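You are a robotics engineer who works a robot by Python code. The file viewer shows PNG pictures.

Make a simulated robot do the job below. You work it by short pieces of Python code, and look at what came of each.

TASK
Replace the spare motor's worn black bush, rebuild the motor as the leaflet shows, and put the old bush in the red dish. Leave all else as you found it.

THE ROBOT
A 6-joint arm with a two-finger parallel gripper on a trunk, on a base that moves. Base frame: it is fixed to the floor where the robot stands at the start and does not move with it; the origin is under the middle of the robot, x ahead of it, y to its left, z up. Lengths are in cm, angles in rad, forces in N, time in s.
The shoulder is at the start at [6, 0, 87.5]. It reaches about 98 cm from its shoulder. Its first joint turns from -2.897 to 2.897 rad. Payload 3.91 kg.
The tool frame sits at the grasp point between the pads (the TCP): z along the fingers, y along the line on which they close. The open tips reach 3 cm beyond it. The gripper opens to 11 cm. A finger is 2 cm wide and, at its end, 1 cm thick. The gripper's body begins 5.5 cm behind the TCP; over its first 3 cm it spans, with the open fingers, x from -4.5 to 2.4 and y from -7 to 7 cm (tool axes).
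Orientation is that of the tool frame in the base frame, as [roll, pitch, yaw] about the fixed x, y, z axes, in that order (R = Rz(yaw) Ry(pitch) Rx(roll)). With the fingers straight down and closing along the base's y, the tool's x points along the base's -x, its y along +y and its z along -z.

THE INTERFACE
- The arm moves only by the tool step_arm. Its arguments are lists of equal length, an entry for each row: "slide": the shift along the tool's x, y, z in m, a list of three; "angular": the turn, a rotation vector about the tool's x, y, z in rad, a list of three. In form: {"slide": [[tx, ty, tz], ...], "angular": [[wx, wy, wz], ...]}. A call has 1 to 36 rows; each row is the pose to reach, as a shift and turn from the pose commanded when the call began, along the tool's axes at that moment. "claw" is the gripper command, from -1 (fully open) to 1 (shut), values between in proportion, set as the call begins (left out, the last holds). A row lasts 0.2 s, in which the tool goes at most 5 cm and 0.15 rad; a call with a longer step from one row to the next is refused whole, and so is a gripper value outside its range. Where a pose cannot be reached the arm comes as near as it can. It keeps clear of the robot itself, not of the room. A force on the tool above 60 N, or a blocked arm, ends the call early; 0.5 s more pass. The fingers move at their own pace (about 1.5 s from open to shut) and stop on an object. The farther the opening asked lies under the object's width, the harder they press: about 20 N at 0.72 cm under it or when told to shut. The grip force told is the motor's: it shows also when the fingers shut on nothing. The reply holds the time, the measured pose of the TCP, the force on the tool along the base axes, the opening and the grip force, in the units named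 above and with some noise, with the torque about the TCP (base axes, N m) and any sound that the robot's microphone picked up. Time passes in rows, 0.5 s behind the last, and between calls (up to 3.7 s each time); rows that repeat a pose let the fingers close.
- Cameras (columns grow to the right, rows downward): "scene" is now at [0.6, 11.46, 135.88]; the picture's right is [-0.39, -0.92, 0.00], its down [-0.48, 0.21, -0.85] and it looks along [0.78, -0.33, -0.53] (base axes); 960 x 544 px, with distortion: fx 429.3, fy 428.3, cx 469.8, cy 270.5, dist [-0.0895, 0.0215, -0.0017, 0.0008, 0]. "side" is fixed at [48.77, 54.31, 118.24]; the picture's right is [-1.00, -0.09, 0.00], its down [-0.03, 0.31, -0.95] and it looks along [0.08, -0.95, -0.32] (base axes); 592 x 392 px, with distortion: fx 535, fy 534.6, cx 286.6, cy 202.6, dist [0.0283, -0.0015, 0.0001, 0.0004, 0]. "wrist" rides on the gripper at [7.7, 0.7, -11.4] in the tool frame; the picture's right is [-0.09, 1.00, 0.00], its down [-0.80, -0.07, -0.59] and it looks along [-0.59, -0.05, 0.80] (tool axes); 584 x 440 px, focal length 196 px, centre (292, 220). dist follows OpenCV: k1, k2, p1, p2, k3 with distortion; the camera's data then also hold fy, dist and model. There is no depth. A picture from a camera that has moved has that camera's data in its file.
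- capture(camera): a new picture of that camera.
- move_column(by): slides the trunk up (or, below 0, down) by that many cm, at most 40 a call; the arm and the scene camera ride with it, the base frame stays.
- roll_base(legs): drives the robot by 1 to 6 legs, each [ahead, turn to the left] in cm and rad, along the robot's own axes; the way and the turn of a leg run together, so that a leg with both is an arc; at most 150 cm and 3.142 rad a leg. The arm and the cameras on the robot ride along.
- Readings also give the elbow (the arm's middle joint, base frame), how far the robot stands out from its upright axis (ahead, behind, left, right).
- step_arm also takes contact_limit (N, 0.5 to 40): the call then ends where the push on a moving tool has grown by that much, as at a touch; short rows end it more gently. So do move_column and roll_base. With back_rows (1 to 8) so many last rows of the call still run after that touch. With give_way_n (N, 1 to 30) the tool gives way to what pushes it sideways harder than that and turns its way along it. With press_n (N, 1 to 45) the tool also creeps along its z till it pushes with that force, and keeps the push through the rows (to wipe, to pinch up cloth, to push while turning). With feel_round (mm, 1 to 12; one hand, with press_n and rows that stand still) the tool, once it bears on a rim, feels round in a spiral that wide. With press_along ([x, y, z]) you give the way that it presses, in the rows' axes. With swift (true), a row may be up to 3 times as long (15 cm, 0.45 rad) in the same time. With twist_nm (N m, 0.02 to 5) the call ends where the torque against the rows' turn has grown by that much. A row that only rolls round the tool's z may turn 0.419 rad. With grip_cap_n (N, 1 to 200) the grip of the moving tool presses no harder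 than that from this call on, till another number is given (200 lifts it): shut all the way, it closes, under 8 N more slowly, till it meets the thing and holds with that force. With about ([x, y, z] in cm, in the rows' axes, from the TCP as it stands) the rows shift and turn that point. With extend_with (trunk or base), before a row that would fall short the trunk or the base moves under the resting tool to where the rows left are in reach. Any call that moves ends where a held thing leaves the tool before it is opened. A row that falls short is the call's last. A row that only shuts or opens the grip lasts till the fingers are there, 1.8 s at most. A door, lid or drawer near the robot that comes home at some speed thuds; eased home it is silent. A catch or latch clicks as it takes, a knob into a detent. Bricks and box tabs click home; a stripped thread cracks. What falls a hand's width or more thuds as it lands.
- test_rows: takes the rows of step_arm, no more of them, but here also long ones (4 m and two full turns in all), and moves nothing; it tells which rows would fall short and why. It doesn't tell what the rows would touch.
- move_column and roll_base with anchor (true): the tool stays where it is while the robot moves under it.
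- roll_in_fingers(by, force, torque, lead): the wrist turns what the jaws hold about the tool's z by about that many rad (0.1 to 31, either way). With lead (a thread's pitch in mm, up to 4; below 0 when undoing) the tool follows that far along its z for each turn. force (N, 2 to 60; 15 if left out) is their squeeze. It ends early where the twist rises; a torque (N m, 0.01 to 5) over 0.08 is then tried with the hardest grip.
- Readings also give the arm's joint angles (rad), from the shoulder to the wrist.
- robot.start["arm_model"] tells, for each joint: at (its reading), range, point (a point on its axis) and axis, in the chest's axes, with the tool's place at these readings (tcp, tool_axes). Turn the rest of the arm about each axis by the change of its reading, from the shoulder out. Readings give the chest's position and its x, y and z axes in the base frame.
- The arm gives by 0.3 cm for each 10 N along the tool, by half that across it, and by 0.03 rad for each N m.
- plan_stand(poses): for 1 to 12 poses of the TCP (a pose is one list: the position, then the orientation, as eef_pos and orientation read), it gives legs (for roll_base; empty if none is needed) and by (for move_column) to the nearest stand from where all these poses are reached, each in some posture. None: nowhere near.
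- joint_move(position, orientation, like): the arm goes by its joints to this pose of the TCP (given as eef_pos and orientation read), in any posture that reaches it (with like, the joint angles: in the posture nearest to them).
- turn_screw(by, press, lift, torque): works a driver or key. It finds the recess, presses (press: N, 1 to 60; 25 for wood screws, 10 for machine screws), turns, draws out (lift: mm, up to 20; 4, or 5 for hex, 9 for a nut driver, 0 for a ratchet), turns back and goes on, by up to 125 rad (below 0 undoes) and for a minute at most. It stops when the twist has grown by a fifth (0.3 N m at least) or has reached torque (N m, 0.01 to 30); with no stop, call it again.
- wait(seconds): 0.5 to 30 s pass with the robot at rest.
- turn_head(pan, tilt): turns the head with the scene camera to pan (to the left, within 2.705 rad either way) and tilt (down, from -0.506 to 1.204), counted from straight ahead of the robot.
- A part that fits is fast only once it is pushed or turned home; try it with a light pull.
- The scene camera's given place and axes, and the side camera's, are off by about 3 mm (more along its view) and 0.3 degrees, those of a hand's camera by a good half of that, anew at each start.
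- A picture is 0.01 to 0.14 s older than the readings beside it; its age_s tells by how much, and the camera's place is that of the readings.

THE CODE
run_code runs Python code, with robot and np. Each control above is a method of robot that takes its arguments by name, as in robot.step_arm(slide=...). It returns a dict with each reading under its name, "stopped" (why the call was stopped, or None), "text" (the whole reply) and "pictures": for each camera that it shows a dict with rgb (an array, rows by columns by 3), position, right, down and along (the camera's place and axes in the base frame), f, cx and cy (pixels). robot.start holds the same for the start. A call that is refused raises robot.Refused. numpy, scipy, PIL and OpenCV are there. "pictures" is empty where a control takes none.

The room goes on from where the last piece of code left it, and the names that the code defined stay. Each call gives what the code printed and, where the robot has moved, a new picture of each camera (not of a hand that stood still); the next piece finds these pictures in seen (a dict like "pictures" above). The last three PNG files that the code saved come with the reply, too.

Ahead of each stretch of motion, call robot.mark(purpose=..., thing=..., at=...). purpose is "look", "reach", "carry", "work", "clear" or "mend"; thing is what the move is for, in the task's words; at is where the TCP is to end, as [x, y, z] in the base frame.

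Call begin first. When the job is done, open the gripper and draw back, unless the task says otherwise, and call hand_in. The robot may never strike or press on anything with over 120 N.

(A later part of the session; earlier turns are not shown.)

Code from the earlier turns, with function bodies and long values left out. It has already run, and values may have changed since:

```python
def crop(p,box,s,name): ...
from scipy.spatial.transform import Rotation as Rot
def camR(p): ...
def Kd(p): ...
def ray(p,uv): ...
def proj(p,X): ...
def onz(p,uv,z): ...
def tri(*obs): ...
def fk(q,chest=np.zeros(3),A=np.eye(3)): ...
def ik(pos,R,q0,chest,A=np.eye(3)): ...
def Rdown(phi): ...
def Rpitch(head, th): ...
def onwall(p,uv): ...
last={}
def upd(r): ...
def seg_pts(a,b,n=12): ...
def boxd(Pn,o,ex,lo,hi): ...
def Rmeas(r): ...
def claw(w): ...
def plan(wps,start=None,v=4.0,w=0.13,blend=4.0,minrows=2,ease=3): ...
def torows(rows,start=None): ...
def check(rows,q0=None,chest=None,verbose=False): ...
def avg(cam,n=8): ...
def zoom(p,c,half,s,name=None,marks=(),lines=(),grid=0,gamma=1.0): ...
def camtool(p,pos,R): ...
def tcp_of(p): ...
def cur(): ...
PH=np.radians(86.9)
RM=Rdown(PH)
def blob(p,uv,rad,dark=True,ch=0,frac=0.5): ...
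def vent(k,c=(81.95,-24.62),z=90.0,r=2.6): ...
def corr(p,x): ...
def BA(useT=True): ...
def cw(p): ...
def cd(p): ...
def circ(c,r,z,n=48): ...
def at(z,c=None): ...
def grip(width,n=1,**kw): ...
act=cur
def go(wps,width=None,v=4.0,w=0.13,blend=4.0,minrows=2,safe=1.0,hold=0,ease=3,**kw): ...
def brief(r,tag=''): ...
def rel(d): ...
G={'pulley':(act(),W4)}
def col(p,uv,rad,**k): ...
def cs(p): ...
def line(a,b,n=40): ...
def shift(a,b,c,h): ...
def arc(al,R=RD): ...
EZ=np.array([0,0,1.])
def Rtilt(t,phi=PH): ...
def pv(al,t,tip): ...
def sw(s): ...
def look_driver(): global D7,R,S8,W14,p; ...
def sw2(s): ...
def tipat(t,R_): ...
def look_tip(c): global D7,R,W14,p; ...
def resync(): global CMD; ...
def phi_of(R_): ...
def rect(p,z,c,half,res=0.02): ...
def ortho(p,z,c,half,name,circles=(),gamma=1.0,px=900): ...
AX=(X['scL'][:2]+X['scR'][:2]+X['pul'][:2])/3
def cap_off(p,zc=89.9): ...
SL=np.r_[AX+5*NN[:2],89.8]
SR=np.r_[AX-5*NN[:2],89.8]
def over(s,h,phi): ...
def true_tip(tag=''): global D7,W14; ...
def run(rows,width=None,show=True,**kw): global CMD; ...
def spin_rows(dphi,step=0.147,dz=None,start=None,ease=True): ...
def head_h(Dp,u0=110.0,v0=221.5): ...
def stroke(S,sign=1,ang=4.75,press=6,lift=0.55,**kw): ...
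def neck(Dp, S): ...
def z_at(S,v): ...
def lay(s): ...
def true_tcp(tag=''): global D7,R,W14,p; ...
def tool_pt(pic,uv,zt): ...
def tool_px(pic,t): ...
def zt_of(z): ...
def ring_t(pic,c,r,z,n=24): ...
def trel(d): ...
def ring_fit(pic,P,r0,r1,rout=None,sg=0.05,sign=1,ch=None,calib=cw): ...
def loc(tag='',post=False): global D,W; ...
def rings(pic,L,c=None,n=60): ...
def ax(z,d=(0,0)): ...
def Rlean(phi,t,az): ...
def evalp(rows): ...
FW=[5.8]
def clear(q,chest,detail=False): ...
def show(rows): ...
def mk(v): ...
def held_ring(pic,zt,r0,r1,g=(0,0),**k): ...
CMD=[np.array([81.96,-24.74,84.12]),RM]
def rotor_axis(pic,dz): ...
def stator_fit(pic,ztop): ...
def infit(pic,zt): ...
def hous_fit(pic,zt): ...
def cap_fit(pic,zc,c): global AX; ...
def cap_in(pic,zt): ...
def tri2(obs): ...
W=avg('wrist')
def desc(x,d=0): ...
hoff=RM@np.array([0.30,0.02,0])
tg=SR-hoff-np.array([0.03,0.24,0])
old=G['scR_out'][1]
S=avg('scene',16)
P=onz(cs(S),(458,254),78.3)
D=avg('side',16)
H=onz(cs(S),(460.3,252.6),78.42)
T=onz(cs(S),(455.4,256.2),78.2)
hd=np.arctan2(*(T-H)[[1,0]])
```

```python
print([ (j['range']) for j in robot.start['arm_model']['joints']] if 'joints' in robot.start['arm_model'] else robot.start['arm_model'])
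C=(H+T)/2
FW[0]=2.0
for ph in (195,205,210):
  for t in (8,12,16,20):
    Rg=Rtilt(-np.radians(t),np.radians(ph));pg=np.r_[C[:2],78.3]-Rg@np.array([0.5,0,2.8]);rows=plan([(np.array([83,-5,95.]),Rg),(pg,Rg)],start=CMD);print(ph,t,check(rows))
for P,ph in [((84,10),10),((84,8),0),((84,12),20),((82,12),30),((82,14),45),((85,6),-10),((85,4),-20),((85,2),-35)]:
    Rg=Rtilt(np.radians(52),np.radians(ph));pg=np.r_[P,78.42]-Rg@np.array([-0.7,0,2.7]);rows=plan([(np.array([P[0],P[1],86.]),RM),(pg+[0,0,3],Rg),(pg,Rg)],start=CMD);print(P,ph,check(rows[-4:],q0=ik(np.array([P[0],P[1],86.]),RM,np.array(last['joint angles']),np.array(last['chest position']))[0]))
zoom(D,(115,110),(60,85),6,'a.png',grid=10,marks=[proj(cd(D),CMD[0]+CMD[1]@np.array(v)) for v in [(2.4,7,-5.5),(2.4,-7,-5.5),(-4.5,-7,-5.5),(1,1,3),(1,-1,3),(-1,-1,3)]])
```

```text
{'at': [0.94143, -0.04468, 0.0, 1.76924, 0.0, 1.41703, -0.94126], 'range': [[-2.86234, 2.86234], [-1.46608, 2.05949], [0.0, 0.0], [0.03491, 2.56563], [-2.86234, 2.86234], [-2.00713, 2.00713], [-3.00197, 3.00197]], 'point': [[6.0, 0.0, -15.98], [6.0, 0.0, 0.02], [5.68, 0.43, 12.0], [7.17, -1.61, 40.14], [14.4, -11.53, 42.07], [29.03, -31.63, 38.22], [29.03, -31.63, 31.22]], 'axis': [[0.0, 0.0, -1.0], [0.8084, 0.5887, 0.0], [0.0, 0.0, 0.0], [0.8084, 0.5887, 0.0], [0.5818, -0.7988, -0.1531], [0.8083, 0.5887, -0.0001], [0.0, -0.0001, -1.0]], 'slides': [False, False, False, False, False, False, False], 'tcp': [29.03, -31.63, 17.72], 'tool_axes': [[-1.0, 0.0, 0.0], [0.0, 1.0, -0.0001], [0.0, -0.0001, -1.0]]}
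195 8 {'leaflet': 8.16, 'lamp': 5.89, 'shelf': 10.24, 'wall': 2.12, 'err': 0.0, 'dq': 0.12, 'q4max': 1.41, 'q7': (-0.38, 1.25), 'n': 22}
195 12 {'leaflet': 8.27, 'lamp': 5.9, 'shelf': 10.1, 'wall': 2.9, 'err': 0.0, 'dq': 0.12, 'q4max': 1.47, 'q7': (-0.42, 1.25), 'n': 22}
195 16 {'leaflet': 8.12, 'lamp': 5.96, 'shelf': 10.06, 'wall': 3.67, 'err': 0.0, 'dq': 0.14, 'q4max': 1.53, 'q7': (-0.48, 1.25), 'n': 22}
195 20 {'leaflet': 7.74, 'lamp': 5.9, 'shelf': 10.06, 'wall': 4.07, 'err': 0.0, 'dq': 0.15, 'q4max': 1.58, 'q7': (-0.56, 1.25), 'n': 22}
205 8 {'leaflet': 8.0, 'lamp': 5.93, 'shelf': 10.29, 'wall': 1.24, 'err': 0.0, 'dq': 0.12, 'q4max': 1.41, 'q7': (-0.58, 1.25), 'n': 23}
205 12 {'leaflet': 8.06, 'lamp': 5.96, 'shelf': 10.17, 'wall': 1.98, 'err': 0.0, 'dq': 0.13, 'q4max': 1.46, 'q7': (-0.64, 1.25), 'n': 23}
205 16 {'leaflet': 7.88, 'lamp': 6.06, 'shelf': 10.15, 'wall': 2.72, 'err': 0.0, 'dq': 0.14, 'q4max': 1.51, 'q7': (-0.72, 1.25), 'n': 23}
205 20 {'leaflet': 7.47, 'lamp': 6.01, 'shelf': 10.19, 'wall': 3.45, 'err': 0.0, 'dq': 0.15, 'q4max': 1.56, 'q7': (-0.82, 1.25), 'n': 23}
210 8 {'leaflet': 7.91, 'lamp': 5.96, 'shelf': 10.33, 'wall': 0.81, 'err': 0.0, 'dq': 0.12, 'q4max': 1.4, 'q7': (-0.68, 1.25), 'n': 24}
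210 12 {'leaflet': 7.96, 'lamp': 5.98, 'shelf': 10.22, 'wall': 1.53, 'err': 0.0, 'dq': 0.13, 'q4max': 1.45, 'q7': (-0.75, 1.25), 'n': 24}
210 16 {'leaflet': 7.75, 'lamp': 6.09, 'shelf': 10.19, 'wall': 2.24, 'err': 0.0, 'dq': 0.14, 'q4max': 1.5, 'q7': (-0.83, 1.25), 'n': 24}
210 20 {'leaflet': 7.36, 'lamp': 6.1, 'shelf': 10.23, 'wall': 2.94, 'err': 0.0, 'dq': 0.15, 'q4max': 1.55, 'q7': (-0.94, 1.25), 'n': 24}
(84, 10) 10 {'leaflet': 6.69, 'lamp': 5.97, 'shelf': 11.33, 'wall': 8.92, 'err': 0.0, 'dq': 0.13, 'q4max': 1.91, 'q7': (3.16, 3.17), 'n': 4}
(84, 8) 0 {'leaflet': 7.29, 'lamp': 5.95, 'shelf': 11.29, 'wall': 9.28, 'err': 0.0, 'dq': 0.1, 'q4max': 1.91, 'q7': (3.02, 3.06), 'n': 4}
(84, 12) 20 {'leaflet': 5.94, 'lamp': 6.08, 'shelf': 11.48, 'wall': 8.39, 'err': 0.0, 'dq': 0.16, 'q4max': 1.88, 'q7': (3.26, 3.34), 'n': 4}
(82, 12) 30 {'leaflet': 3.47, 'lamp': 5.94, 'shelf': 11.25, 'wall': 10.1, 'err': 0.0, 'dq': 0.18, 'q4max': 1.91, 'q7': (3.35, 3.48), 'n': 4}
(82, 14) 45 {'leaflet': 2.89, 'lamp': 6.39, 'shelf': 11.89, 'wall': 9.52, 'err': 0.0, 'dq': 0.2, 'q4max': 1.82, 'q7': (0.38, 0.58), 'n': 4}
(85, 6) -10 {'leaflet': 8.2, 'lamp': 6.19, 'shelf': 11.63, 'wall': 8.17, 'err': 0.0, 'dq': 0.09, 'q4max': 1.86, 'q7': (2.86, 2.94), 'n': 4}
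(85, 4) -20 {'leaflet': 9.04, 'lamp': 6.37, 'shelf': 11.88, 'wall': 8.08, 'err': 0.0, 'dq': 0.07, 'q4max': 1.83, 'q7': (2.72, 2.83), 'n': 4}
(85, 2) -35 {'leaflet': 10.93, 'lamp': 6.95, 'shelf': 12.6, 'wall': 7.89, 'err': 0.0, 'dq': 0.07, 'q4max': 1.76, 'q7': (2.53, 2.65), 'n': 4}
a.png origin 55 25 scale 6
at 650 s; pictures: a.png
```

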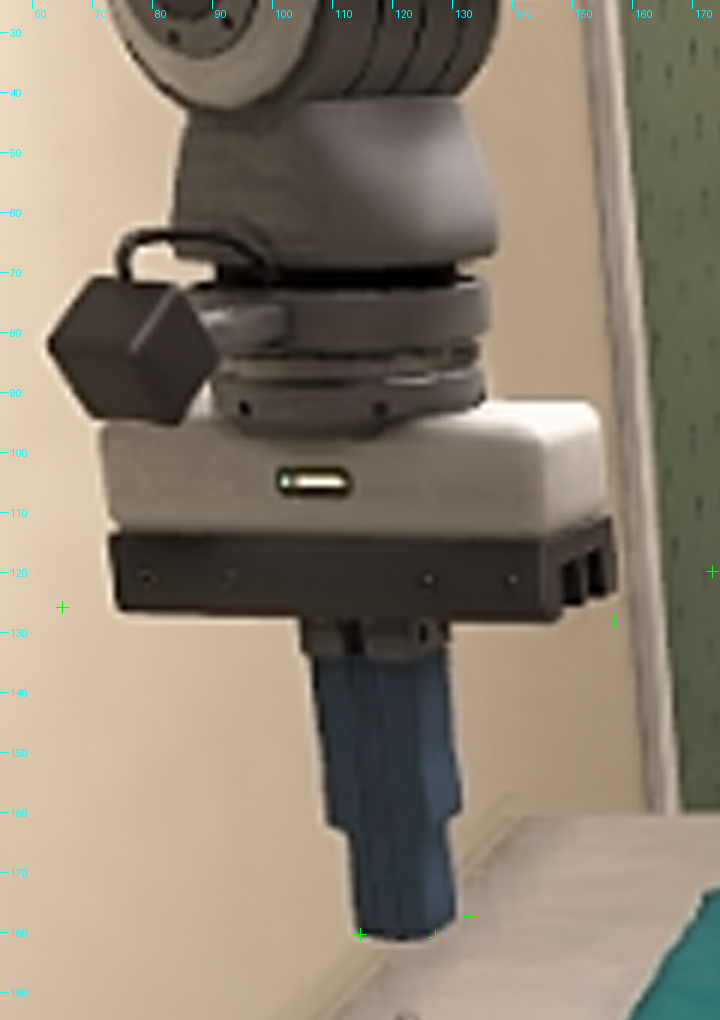

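```python
for uv in [(438,241.6),(458,238),(476,234.6),(400,248.5),(520,226.5)]: print(onz(cs(S),uv,78.0))
zoom(S,(460,245),(75,30),7,'a.png',grid=10,lines=[proj(cs(S),[[97.77-0.1107*(y+15.58),y,78] for y in np.arange(-15,18,1.0)])])
zoom(D,(50,260),(50,70),7,'b.png',grid=10,lines=[proj(cd(D),[[97.77-0.1107*(y+15.58),y,78] for y in np.arange(-45,0,2.0)])])
WN=np.array([0.994,0.11,0]);WP=np.array([97.77,-15.58,0])
BODY=np.array([[x,y,z] for x in(-2.5,2.5) for y in(-5.7,5.7) for z in(-5.5,-10.5)]+[[-4.5,y,z] for y in(-3,3) for z in(-5.5,-10.5)]+[[x,y,z] for x in(6.5,10.5) for y in(-1.3,2.7) for z in(-10,-14.5)])
def wallc(p,R,q=None):
    c=((WP-(p+BODY@R.T))@WN);return round(c.min(),2),round(float((WP-(p-20.5*R[:,2]))@WN-5.8),2)
def Rlean(phi,lam,dirn=np.radians(186.3)):
    a=np.cross(EZ,[np.cos(dirn),np.sin(dirn),0]);return Rot.from_rotvec(a*lam).as_matrix()@Rdown(phi)
q0=np.array(last['joint angles']);ch=np.array(last['chest position'])
for lam in (6,9,12):
    Rg=Rlean(hd+np.pi,np.radians(lam));pg=H-Rg@np.array([-0.65,0,2.7])
    rows=plan([(np.array([83,-10,96.]),Rdown(2.8)),(np.array([86,-2,91.]),Rdown(4.3)),(pg+[-0.7,0,4],Rg),(pg,Rg)],start=CMD);print(lam,wallc(pg,Rg),check(rows))
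    q=q0
    for p_,R_ in rows: q,e=ik(p_,R_,q,ch)
    print(q)
for n in (75,80,87):
    Ri=Rtilt(np.radians(85),np.radians(n+180));pi_=SL+[0,0,0.15]-Ri@np.array([-0.65,0,2.7])
    rows=plan([(pg+[-2,0,4],Rg),(np.array([83,-10,92.5]),Ri),(pi_+[0,0,2],Ri),(pi_,Ri)],start=(pg,Rg));print(n,wallc(pi_,Ri),check(rows,q0=q))
    qq=q
    for p_,R_ in rows: qq,e=ik(p_,R_,qq,ch)
    print(qq)
```

```text
[96.016  4.482 78.   ]
[96.384 -0.939 78.   ]
[96.788 -5.913 78.   ]
[95.321 14.555 78.   ]
[ 97.734 -18.432  78.   ]
a.png origin 385 215 scale 7
b.png origin 0 190 scale 7
6 (np.float64(0.17), 2.13) {'leaflet': 7.65, 'lamp': 6.35, 'shelf': 11.19, 'wall': -1.75, 'err': 0.0, 'dq': 0.13, 'q4max': 1.26, 'q7': (-2.13, 1.25), 'n': 33}
[ 0.016  1.173  0.     1.017  0.018  0.848 -2.126]
9 (np.float64(0.64), 3.33) {'leaflet': 7.94, 'lamp': 6.35, 'shelf': 11.19, 'wall': -1.13, 'err': 0.0, 'dq': 0.13, 'q4max': 1.26, 'q7': (-2.14, 1.25), 'n': 33}
[ 0.018  1.142  0.     1.09   0.029  0.754 -2.137]
12 (np.float64(1.12), 4.53) {'leaflet': 8.06, 'lamp': 6.35, 'shelf': 11.19, 'wall': -0.51, 'err': 0.0, 'dq': 0.14, 'q4max': 1.26, 'q7': (-2.15, 1.25), 'n': 33}
[ 0.02   1.115  0.     1.157  0.044  0.662 -2.152]
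75 (np.float64(5.69), 1.66) {'leaflet': 3.89, 'lamp': 7.84, 'shelf': 13.67, 'wall': -0.05, 'err': 0.0, 'dq': 0.22, 'q4max': 1.31, 'q7': (-2.15, -0.84), 'n': 19}
[-0.039  1.343  0.     0.919 -1.308  1.744 -0.844]
80 (np.float64(6.63), 3.57) {'leaflet': 5.42, 'lamp': 7.69, 'shelf': 13.5, 'wall': -0.06, 'err': 0.0, 'dq': 0.22, 'q4max': 1.33, 'q7': (-2.15, -0.79), 'n': 19}
[-0.047  1.287  0.     1.047 -1.354  1.669 -0.787]
87 (np.float64(8.06), 6.31) {'leaflet': 6.2, 'lamp': 7.47, 'shelf': 13.24, 'wall': -0.05, 'err': 0.0, 'dq': 0.23, 'q4max': 1.36, 'q7': (-2.15, -0.71), 'n': 18}
[-0.054  1.222  0.     1.204 -1.434  1.574 -0.711]
at 650 s; pictures: a.png, b.png
```

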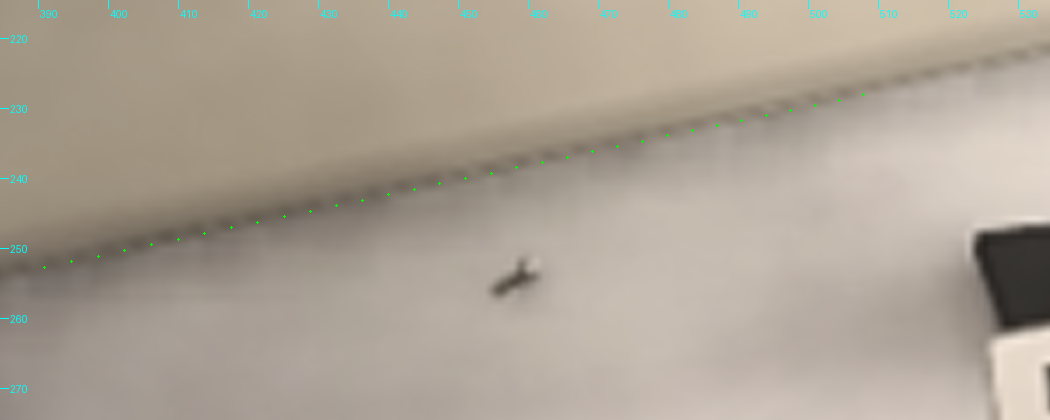

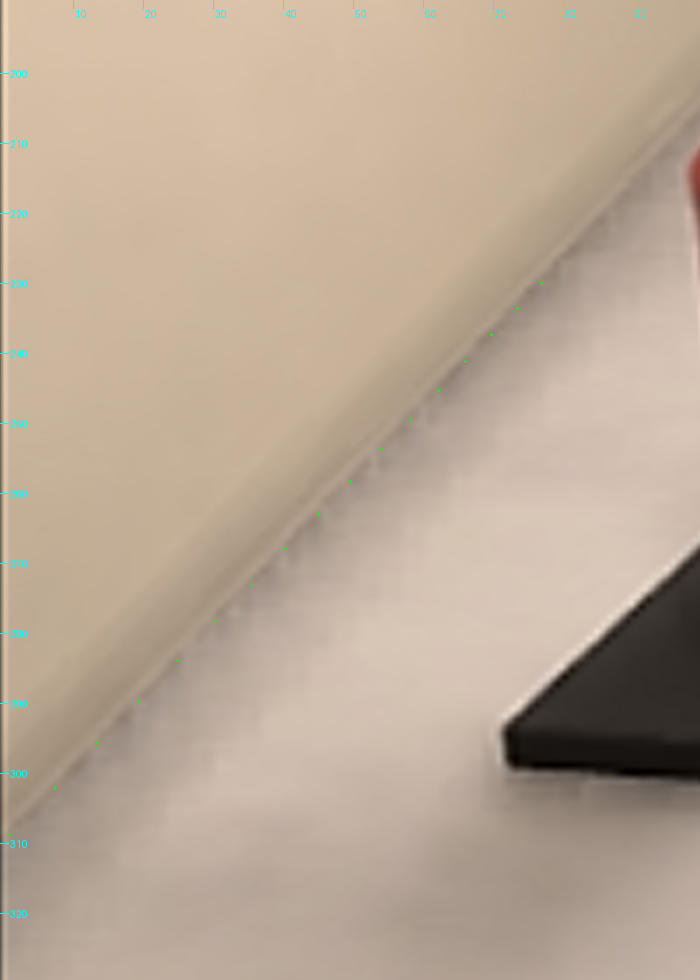

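```python
Rg=Rlean(hd+np.pi,np.radians(8.5));HT=np.array([-0.62,0,2.72]);pg=H-Rg@HT
ph_=pg-2.6*Rg[:,2]+[-0.25,-0.2,0]
robot.mark(purpose='mend',thing='dropped screw',at=[float(v) for v in pg])
wps=[(np.array([82.5,-11,96.5]),Rdown(2.8)),(np.array([85.5,-3,90.5]),Rdown(4.3)),(ph_+[-0.8,0,2.0],Rg),(ph_,Rg)]
rows=plan(wps,start=CMD,blend=3);print(len(rows),min(wallc(*r_)[0] for r_ in rows))
r=go(wps,width=1.6,blend=3,safe=-1.0,hold=1)
W=avg('wrist');D=avg('side');S=avg('scene');p,R=act()
zoom(W,proj(cw(W),H),30,15,'a.png',grid=5,marks=proj(cw(W),[H,T]))
zoom(S,(458,240),40,11,'b.png',grid=10)
```

```text
32 1.23
{'leaflet': 9.38, 'lamp': 6.36, 'shelf': 11.07, 'wall': -0.57, 'err': 0.0, 'dq': 0.13, 'q4max': 1.27, 'q7': (-2.14, 1.25), 'n': 32}
 time_s: 656.6 | eef_pos: [89.64, -1.02, 83.78] | orientation: [-3.006, -0.056, -1.052] | force: [0.6, 0.1, -0.7] | moment: [-0.03, 0.02, 0.01] | grip_width: 1.6 | grip_force: 0.1 | chest position: [11.38, -0.0, 107.96]
   act [89.695 -1.096 84.025] act-cmd [0.125 0.149 0.306] [ 0.005  0.003 -0.004]
a.png origin 261 155 scale 15
b.png origin 418 200 scale 11
at 657 s; pictures: scene, wrist, side, a.png, b.png
```

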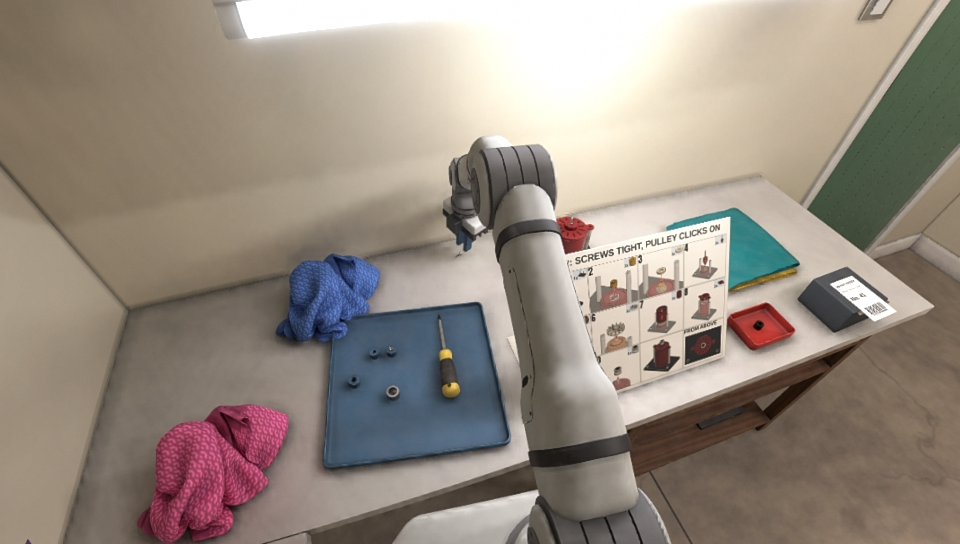

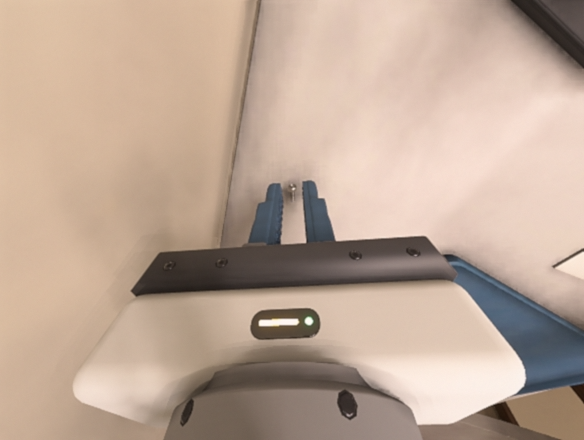

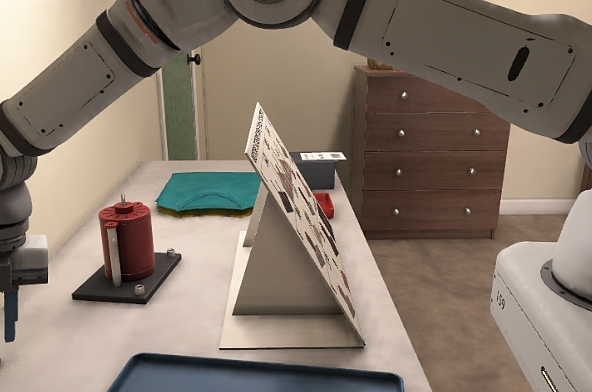

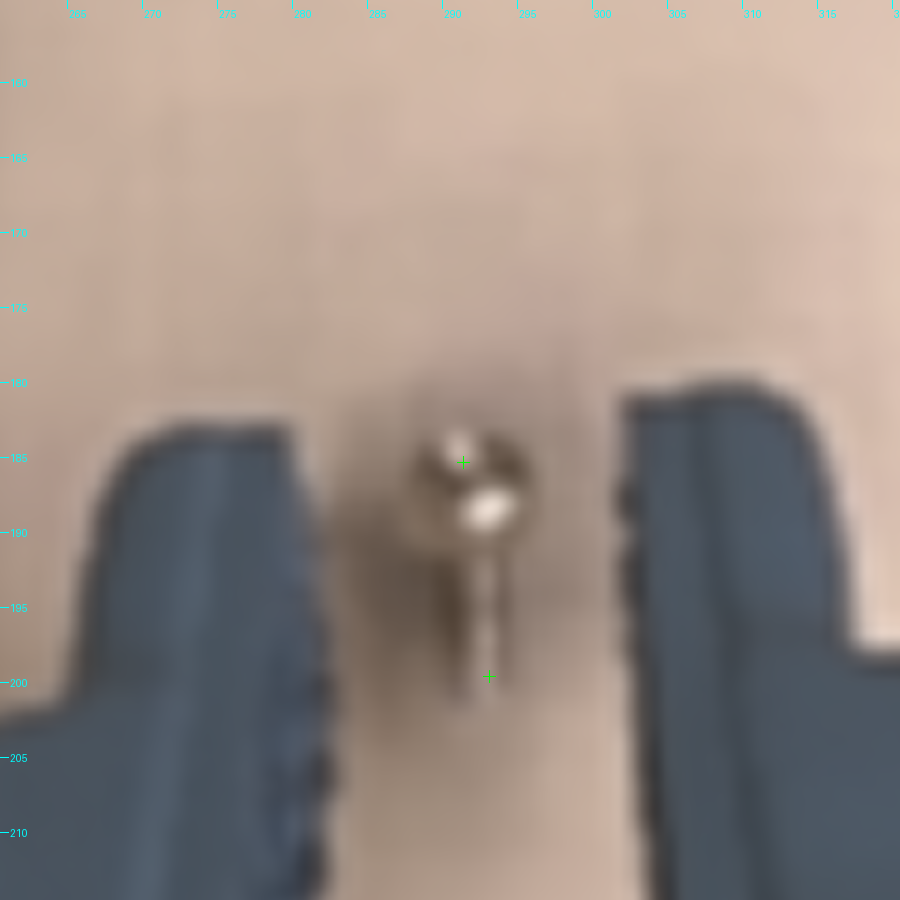

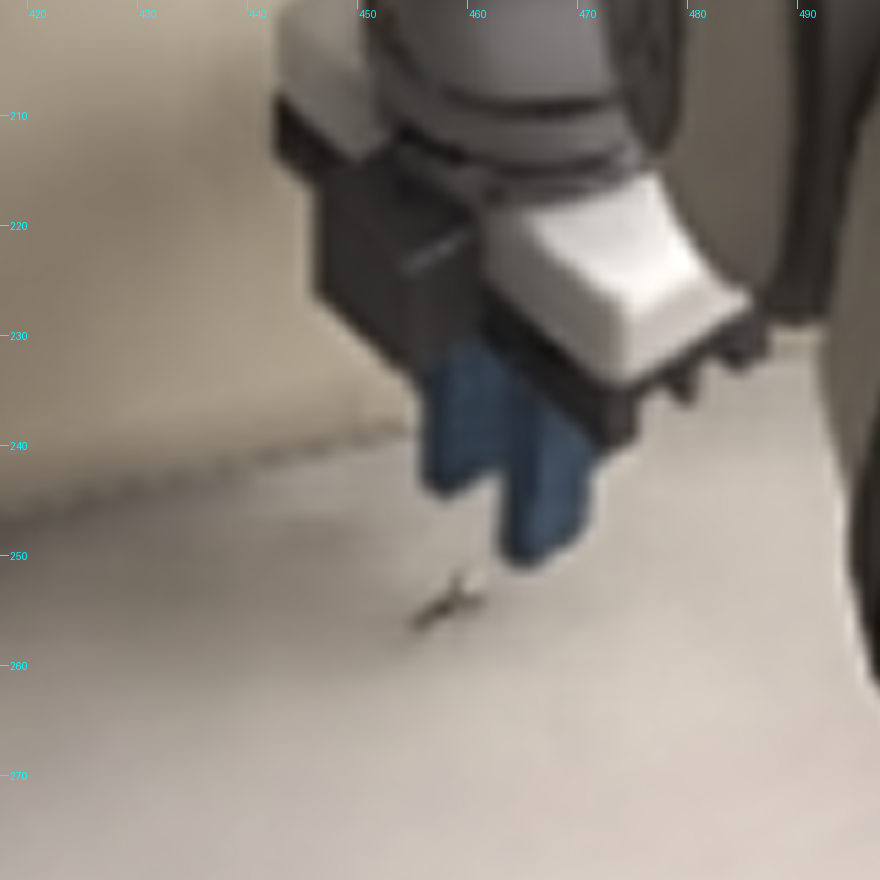

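```python
def tool_ray(pic,uv):
    c=cw(pic);p_,R_=tcp_of(pic);o,v=ray(c,uv);return R_.T@(o-p_),R_.T@v
def tool_onz(pic,uv,z,pz=None):
    o,v=tool_ray(pic,uv);p_,R_=CMD;pz=p_[2] if pz is None else pz
    s=(z-pz-(R_@o)[2])/(R_@v)[2];return o+s*v
for pz in (83.72,83.85):
    h=tool_onz(W,(291.9,187.2),78.42,pz);t_=tool_onz(W,(292.5,200.3),78.2,pz);print(h,t_,np.linalg.norm(h-t_),np.degrees(np.arctan2((t_-h)[1],-(t_-h)[0])))
print([tool_pt(W,uv,3.0) for uv in [(279.8,183),(302,181)]])
print('edge',[CMD[0]+CMD[1]@tool_onz(W,uv,78.0) for uv in [(226,220),(235,160),(247,80)]])
zoom(W,(245,170),(50,80),6,'a.png',grid=10)
zoom(D,(20,330),(25,45),10,'b.png',grid=10,marks=[proj(cd(D),CMD[0]+CMD[1]@np.array(v)) for v in [(1,-.8,3),(1,.8,3),(-1,.8,3),(-1,1.8,3),(1,1.8,3)]])
```

```text
[-0.631 -0.05   5.327] [-2.143 -0.12   5.467] 1.5210421326663885 -2.6620062735975623
[-0.696 -0.056  5.456] [-2.219 -0.126  5.595] 1.5315977714828044 -2.660680588030014
[array([ 1.009, -0.876,  3.   ]), array([1.031, 0.9  , 3.   ])]
edge [array([94.929,  6.962, 78.   ]), array([95.905, -0.246, 78.   ]), array([96.759, -6.55 , 78.   ])]
a.png origin 195 90 scale 6
b.png origin -5 285 scale 10
at 657 s; pictures: a.png, b.png
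```

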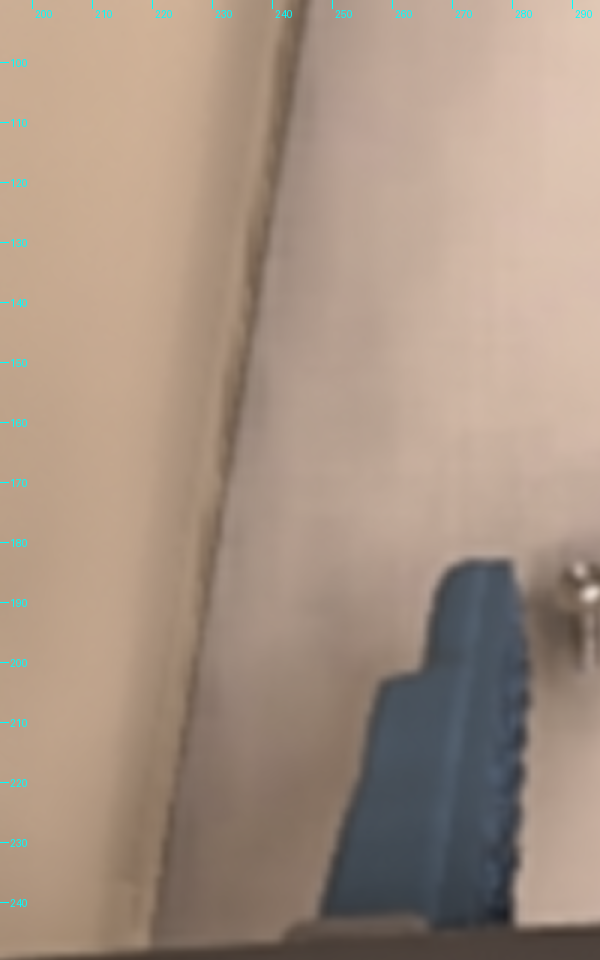

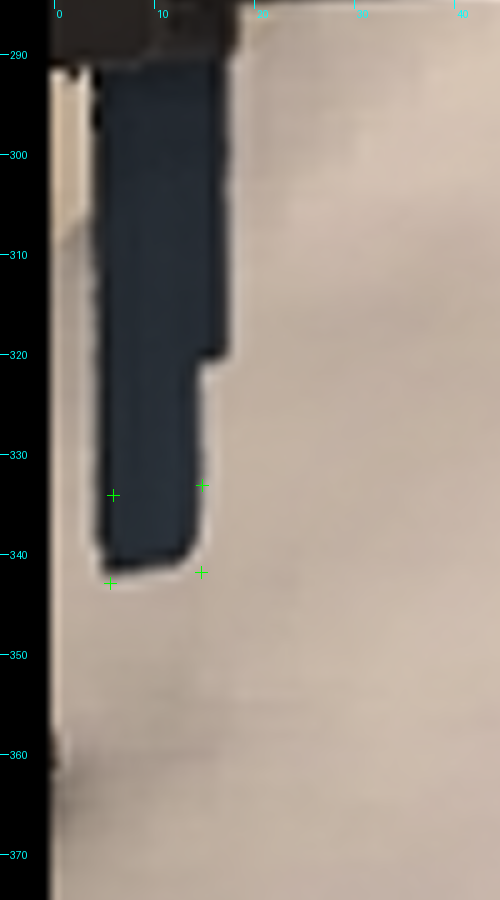

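```python
Rn=CMD[1]@Rot.from_rotvec([0,0,0.025]).as_matrix()
p1=trel([-0.11,-0.05,1.6])[0];p2=trel([-0.11,-0.05,2.35])[0];p3=trel([-0.11,-0.05,2.95])[0]
print(wallc(p3,Rn))
rows=plan([(p1,Rn),(p2,Rn)],start=CMD,v=0.5,ease=1)+plan([(p3,Rn)],start=(p2,Rn),v=0.12,ease=1)
r=run(rows,width=1.4,contact_limit=2.5)
W=avg('wrist');D=avg('side');S=avg('scene');p,R=act()
zoom(W,(292,200),30,15,'a.png',grid=5,marks=[tool_px(W,v) for v in [(-0.55,0,2.72),(-2.05,0,2.85),(-1,0.7,3),(-1,-0.7,3)]])
zoom(D,(20,345),(25,35),12,'b.png',grid=10)
zoom(S,(458,245),25,16,'c.png',grid=10)
```

```text
(np.float64(0.79), 3.37)
 time_s: 659.6 | eef_pos: [90.1, -0.94, 81.21] | orientation: [-3.002, -0.05, -1.073] | force: [0.1, -0.7, 1.1] | moment: [-0.01, -0.01, 0.03] | grip_width: 1.37 | grip_force: 0.1 | chest position: [11.38, -0.0, 107.96] | stopped in row 12: the force on the tool changed by as much as was asked; the commanded pose now lies on the row's line, as far along as the tool got
   act [90.196 -0.855 81.353] act-cmd [0.205 0.221 0.551] [ 0.005  0.001 -0.002]
   cmd on line [89.925 -1.084 81.246]
a.png origin 262 170 scale 15
b.png origin -5 310 scale 12
c.png origin 433 220 scale 16
at 660 s; pictures: scene, wrist, side, a.png, b.png, c.png
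```

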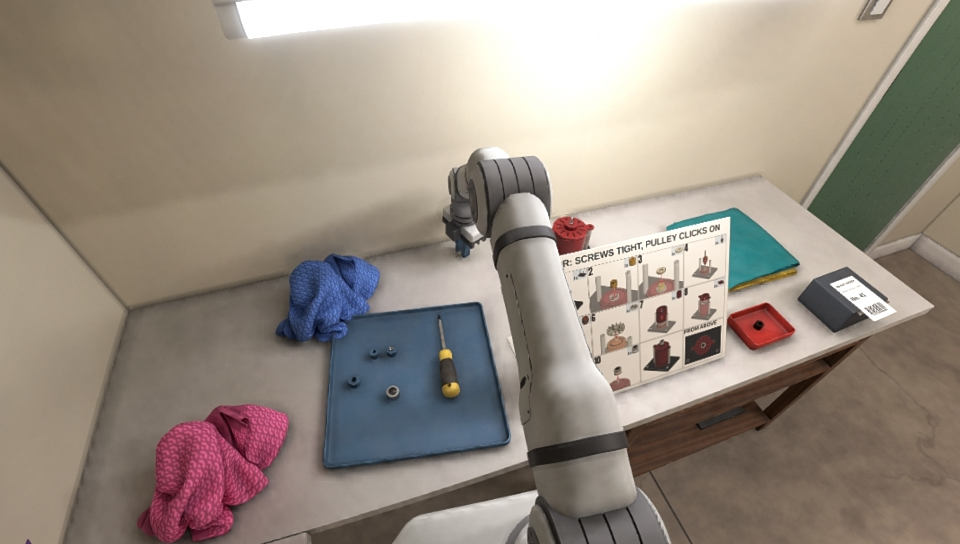

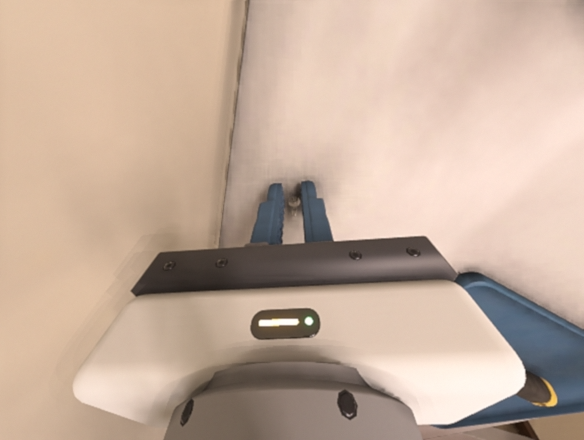

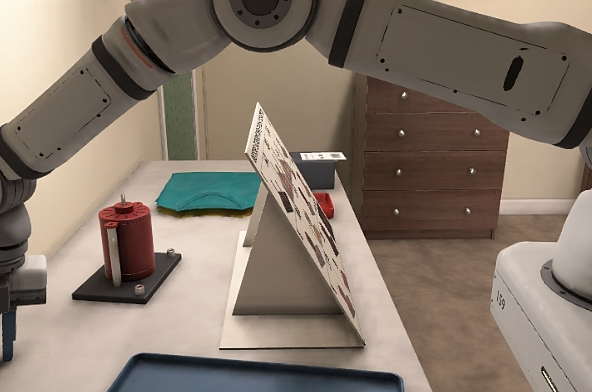

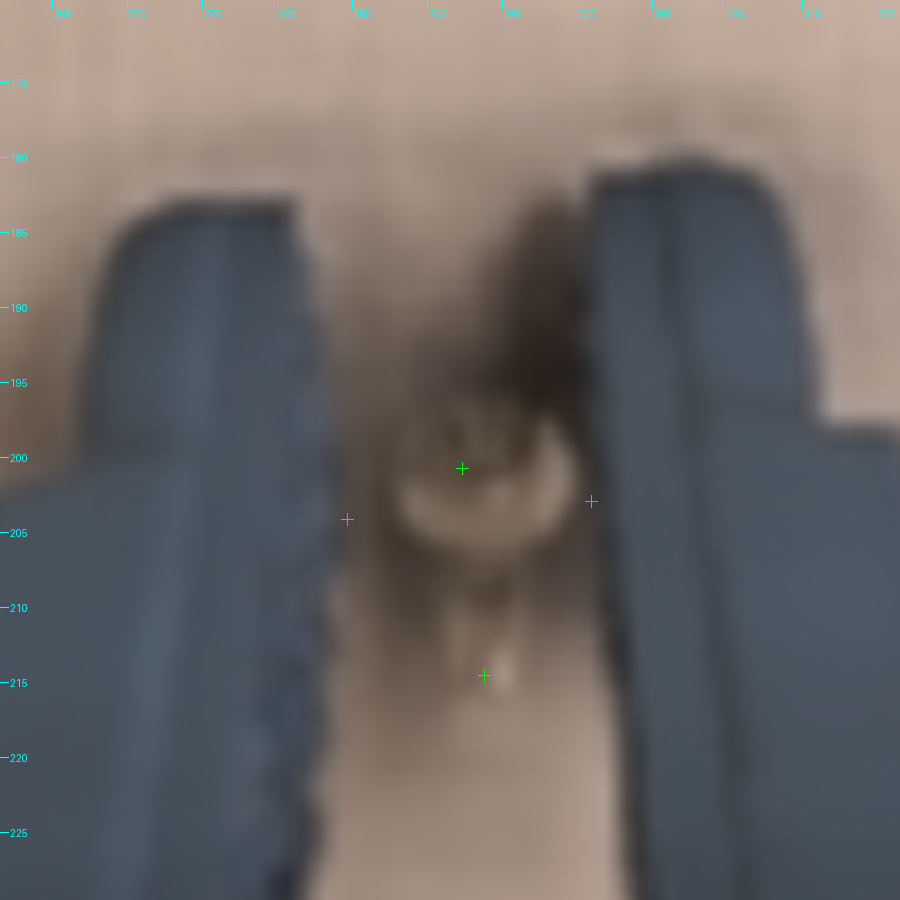

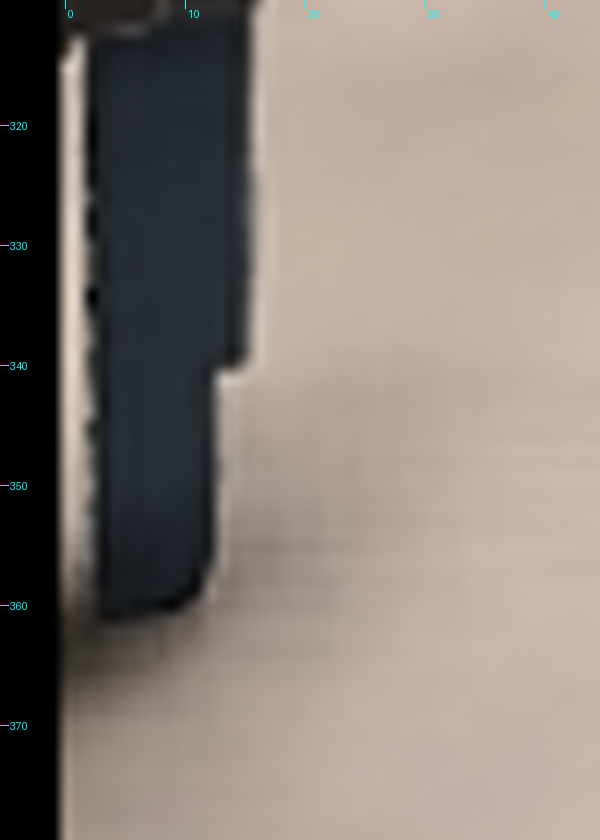

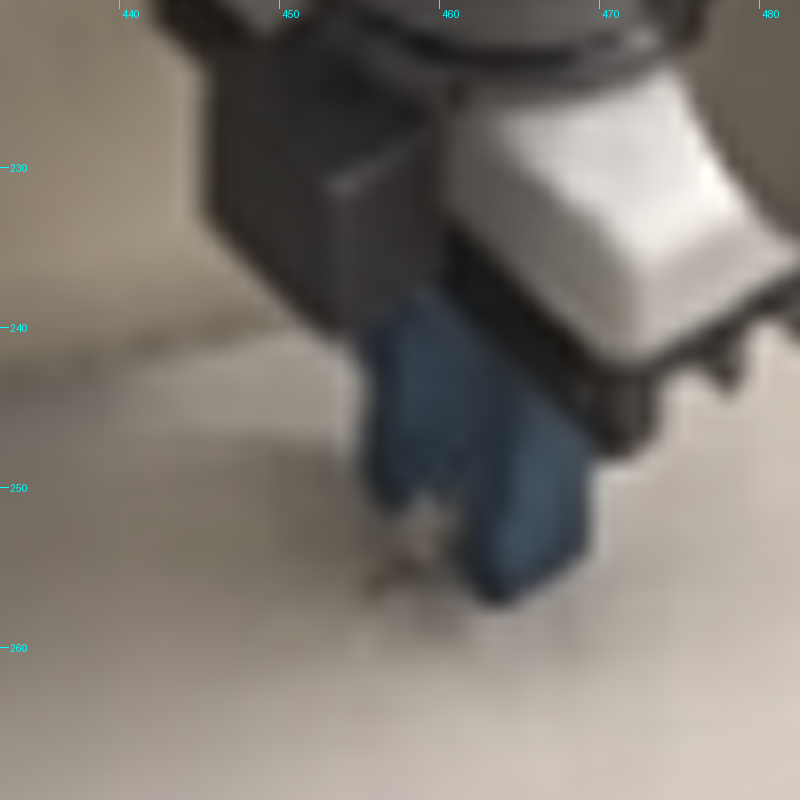

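```python
t1=trel([0,0.08,0.06]);t2=trel([0,0.10,0.10])
r=run([t1]+[t2]*6,width=0,grip_cap_n=12)
W=avg('wrist');S=avg('scene')
zoom(W,(292,200),22,20,'a.png',grid=5,gamma=0.7,marks=[tool_px(W,v) for v in [(-0.55,0,2.78),(-2.05,0,2.85)]])
zoom(S,(458,250),15,26,'c.png',grid=5)
```

```text
time_s: 661.5 | eef_pos: [89.97, -1.02, 81.22] | orientation: [-3.002, -0.05, -1.073] | force: [0.2, -0.3, 0.3] | mean force: [0.26, 0.17, 0.63] | moment: [0.04, -0.01, 0.0] | grip_width: 0.82 | grip_force: 13.2 | chest position: [11.37, -0.0, 107.96]
   act [90.113 -0.883 81.405] act-cmd [0.26  0.248 0.271] [0.006 0.003 0.   ]
a.png origin 270 178 scale 20
c.png origin 443 235 scale 26
at 662 s; pictures: scene, wrist, side, a.png, c.png
```

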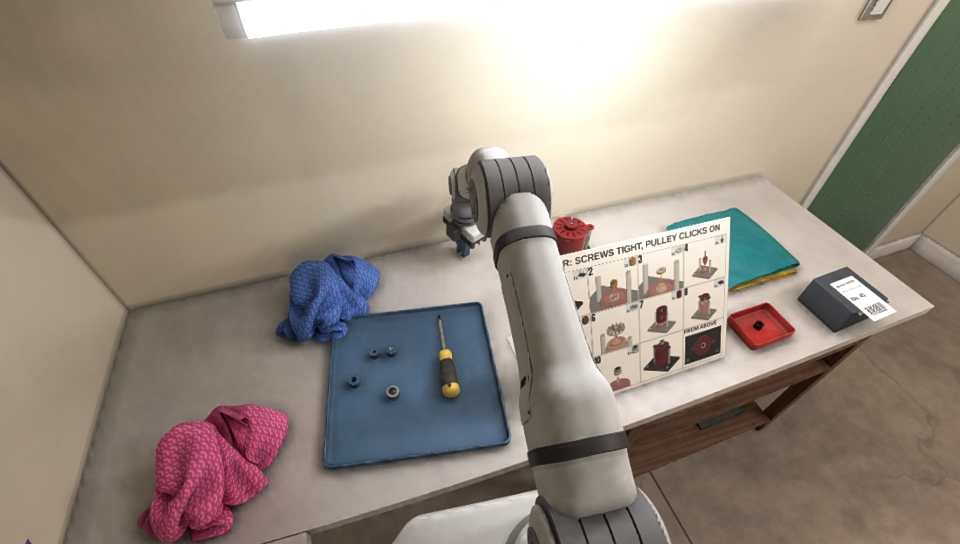

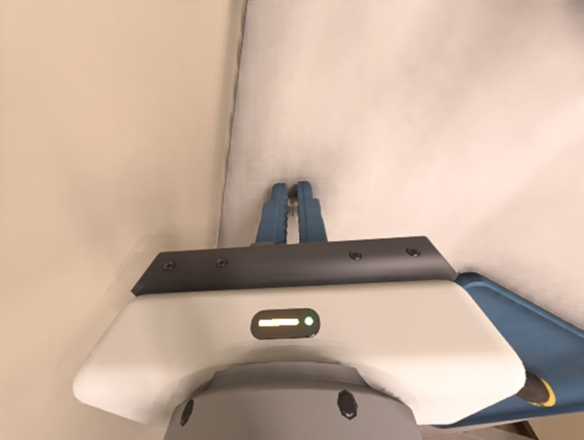

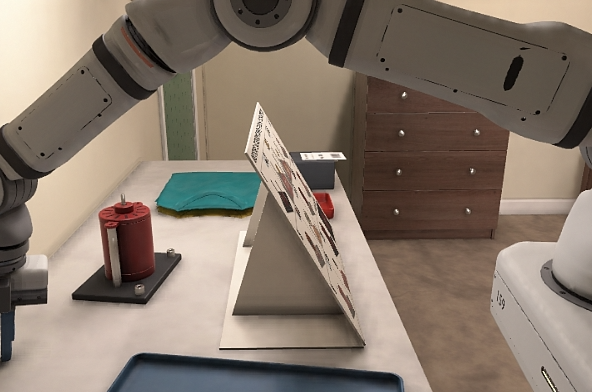

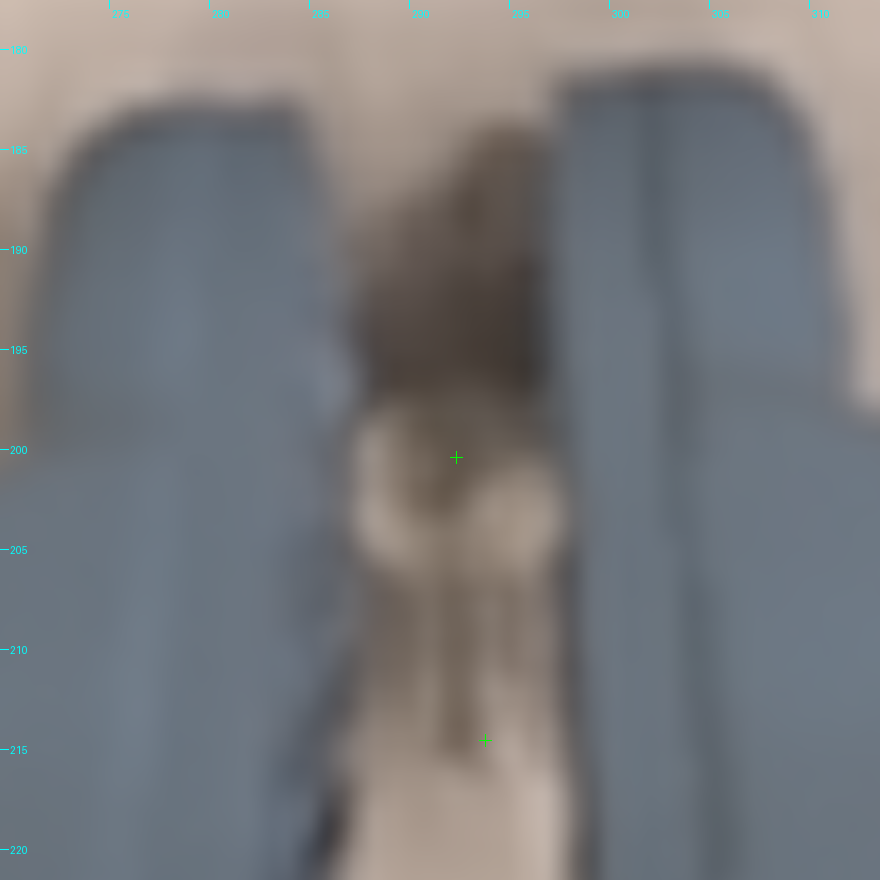

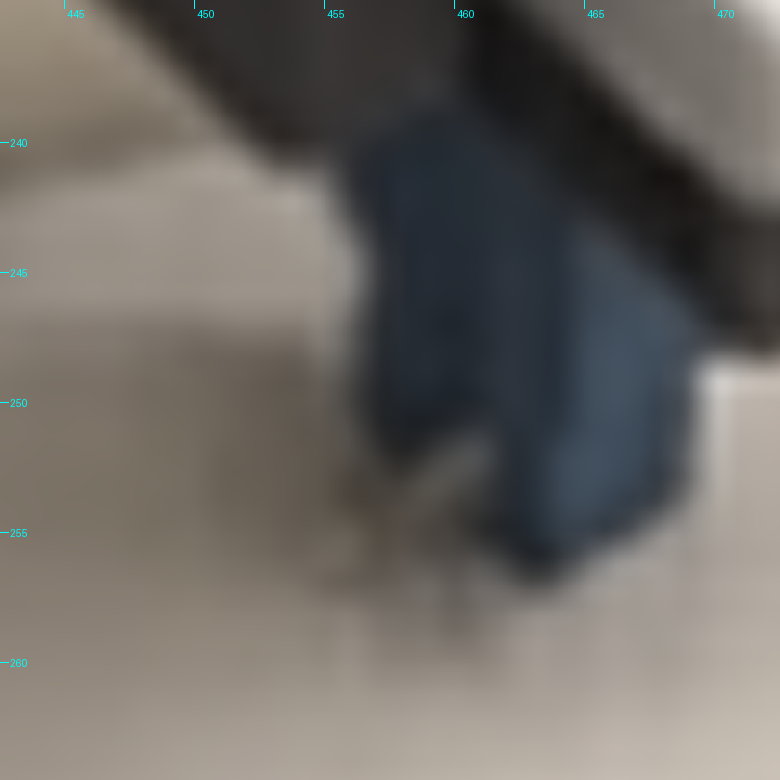

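```python
robot.mark(purpose='carry',thing='dropped screw, to the near ear',at=[82.7,-16.9,90.8])
Ra=Rtilt(np.radians(5),np.radians(285))
wps=[(CMD[0]+[-0.3,0,1.0],CMD[1]),(np.array([86.5,-3.0,84.5]),Ra)]
r=go(wps,v=1.5,w=0.08,blend=1.0,safe=-1.5,hold=1)
W=avg('wrist',12);D=avg('side',12);S=avg('scene',12);p,R=act()
pts=[(-0.55,0,2.78),(-2.05,0,2.85),(-1,0.41,3),(-1,-0.41,3)]
zoom(W,(292,200),22,20,'a.png',grid=5,gamma=0.8,marks=[tool_px(W,v) for v in pts])
zoom(D,proj(cd(D),p+R@[0,0,2.5]),18,24,'b.png',grid=5,gamma=0.7,marks=proj(cd(D),[p+R@np.array(v) for v in pts]))
zoom(S,proj(cs(S),p+R@[0,0,2.5]),15,26,'c.png',grid=5,gamma=0.7,marks=proj(cs(S),[p+R@np.array(v) for v in pts]))
```

```text
{'leaflet': 8.09, 'lamp': 10.42, 'shelf': 16.44, 'wall': -0.81, 'err': 0.0, 'dq': 0.09, 'q4max': 1.15, 'q7': (-2.11, -1.79), 'n': 7}
 time_s: 663.2 | eef_pos: [86.59, -2.67, 84.23] | orientation: [-3.141, -0.085, -1.308] | force: [-0.8, -0.1, -1.3] | moment: [0.0, -0.01, 0.01] | grip_width: 0.82 | grip_force: 12.7 | chest position: [11.38, -0.0, 107.96]
   act [86.67  -2.682 84.216] act-cmd [ 0.17   0.318 -0.284] [ 0.003 -0.001  0.001]
a.png origin 270 178 scale 20
b.png origin 12 308 scale 24
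c.png origin 458 236 scale 26
at 663 s; pictures: scene, wrist, side, a.png, b.png, c.png
```

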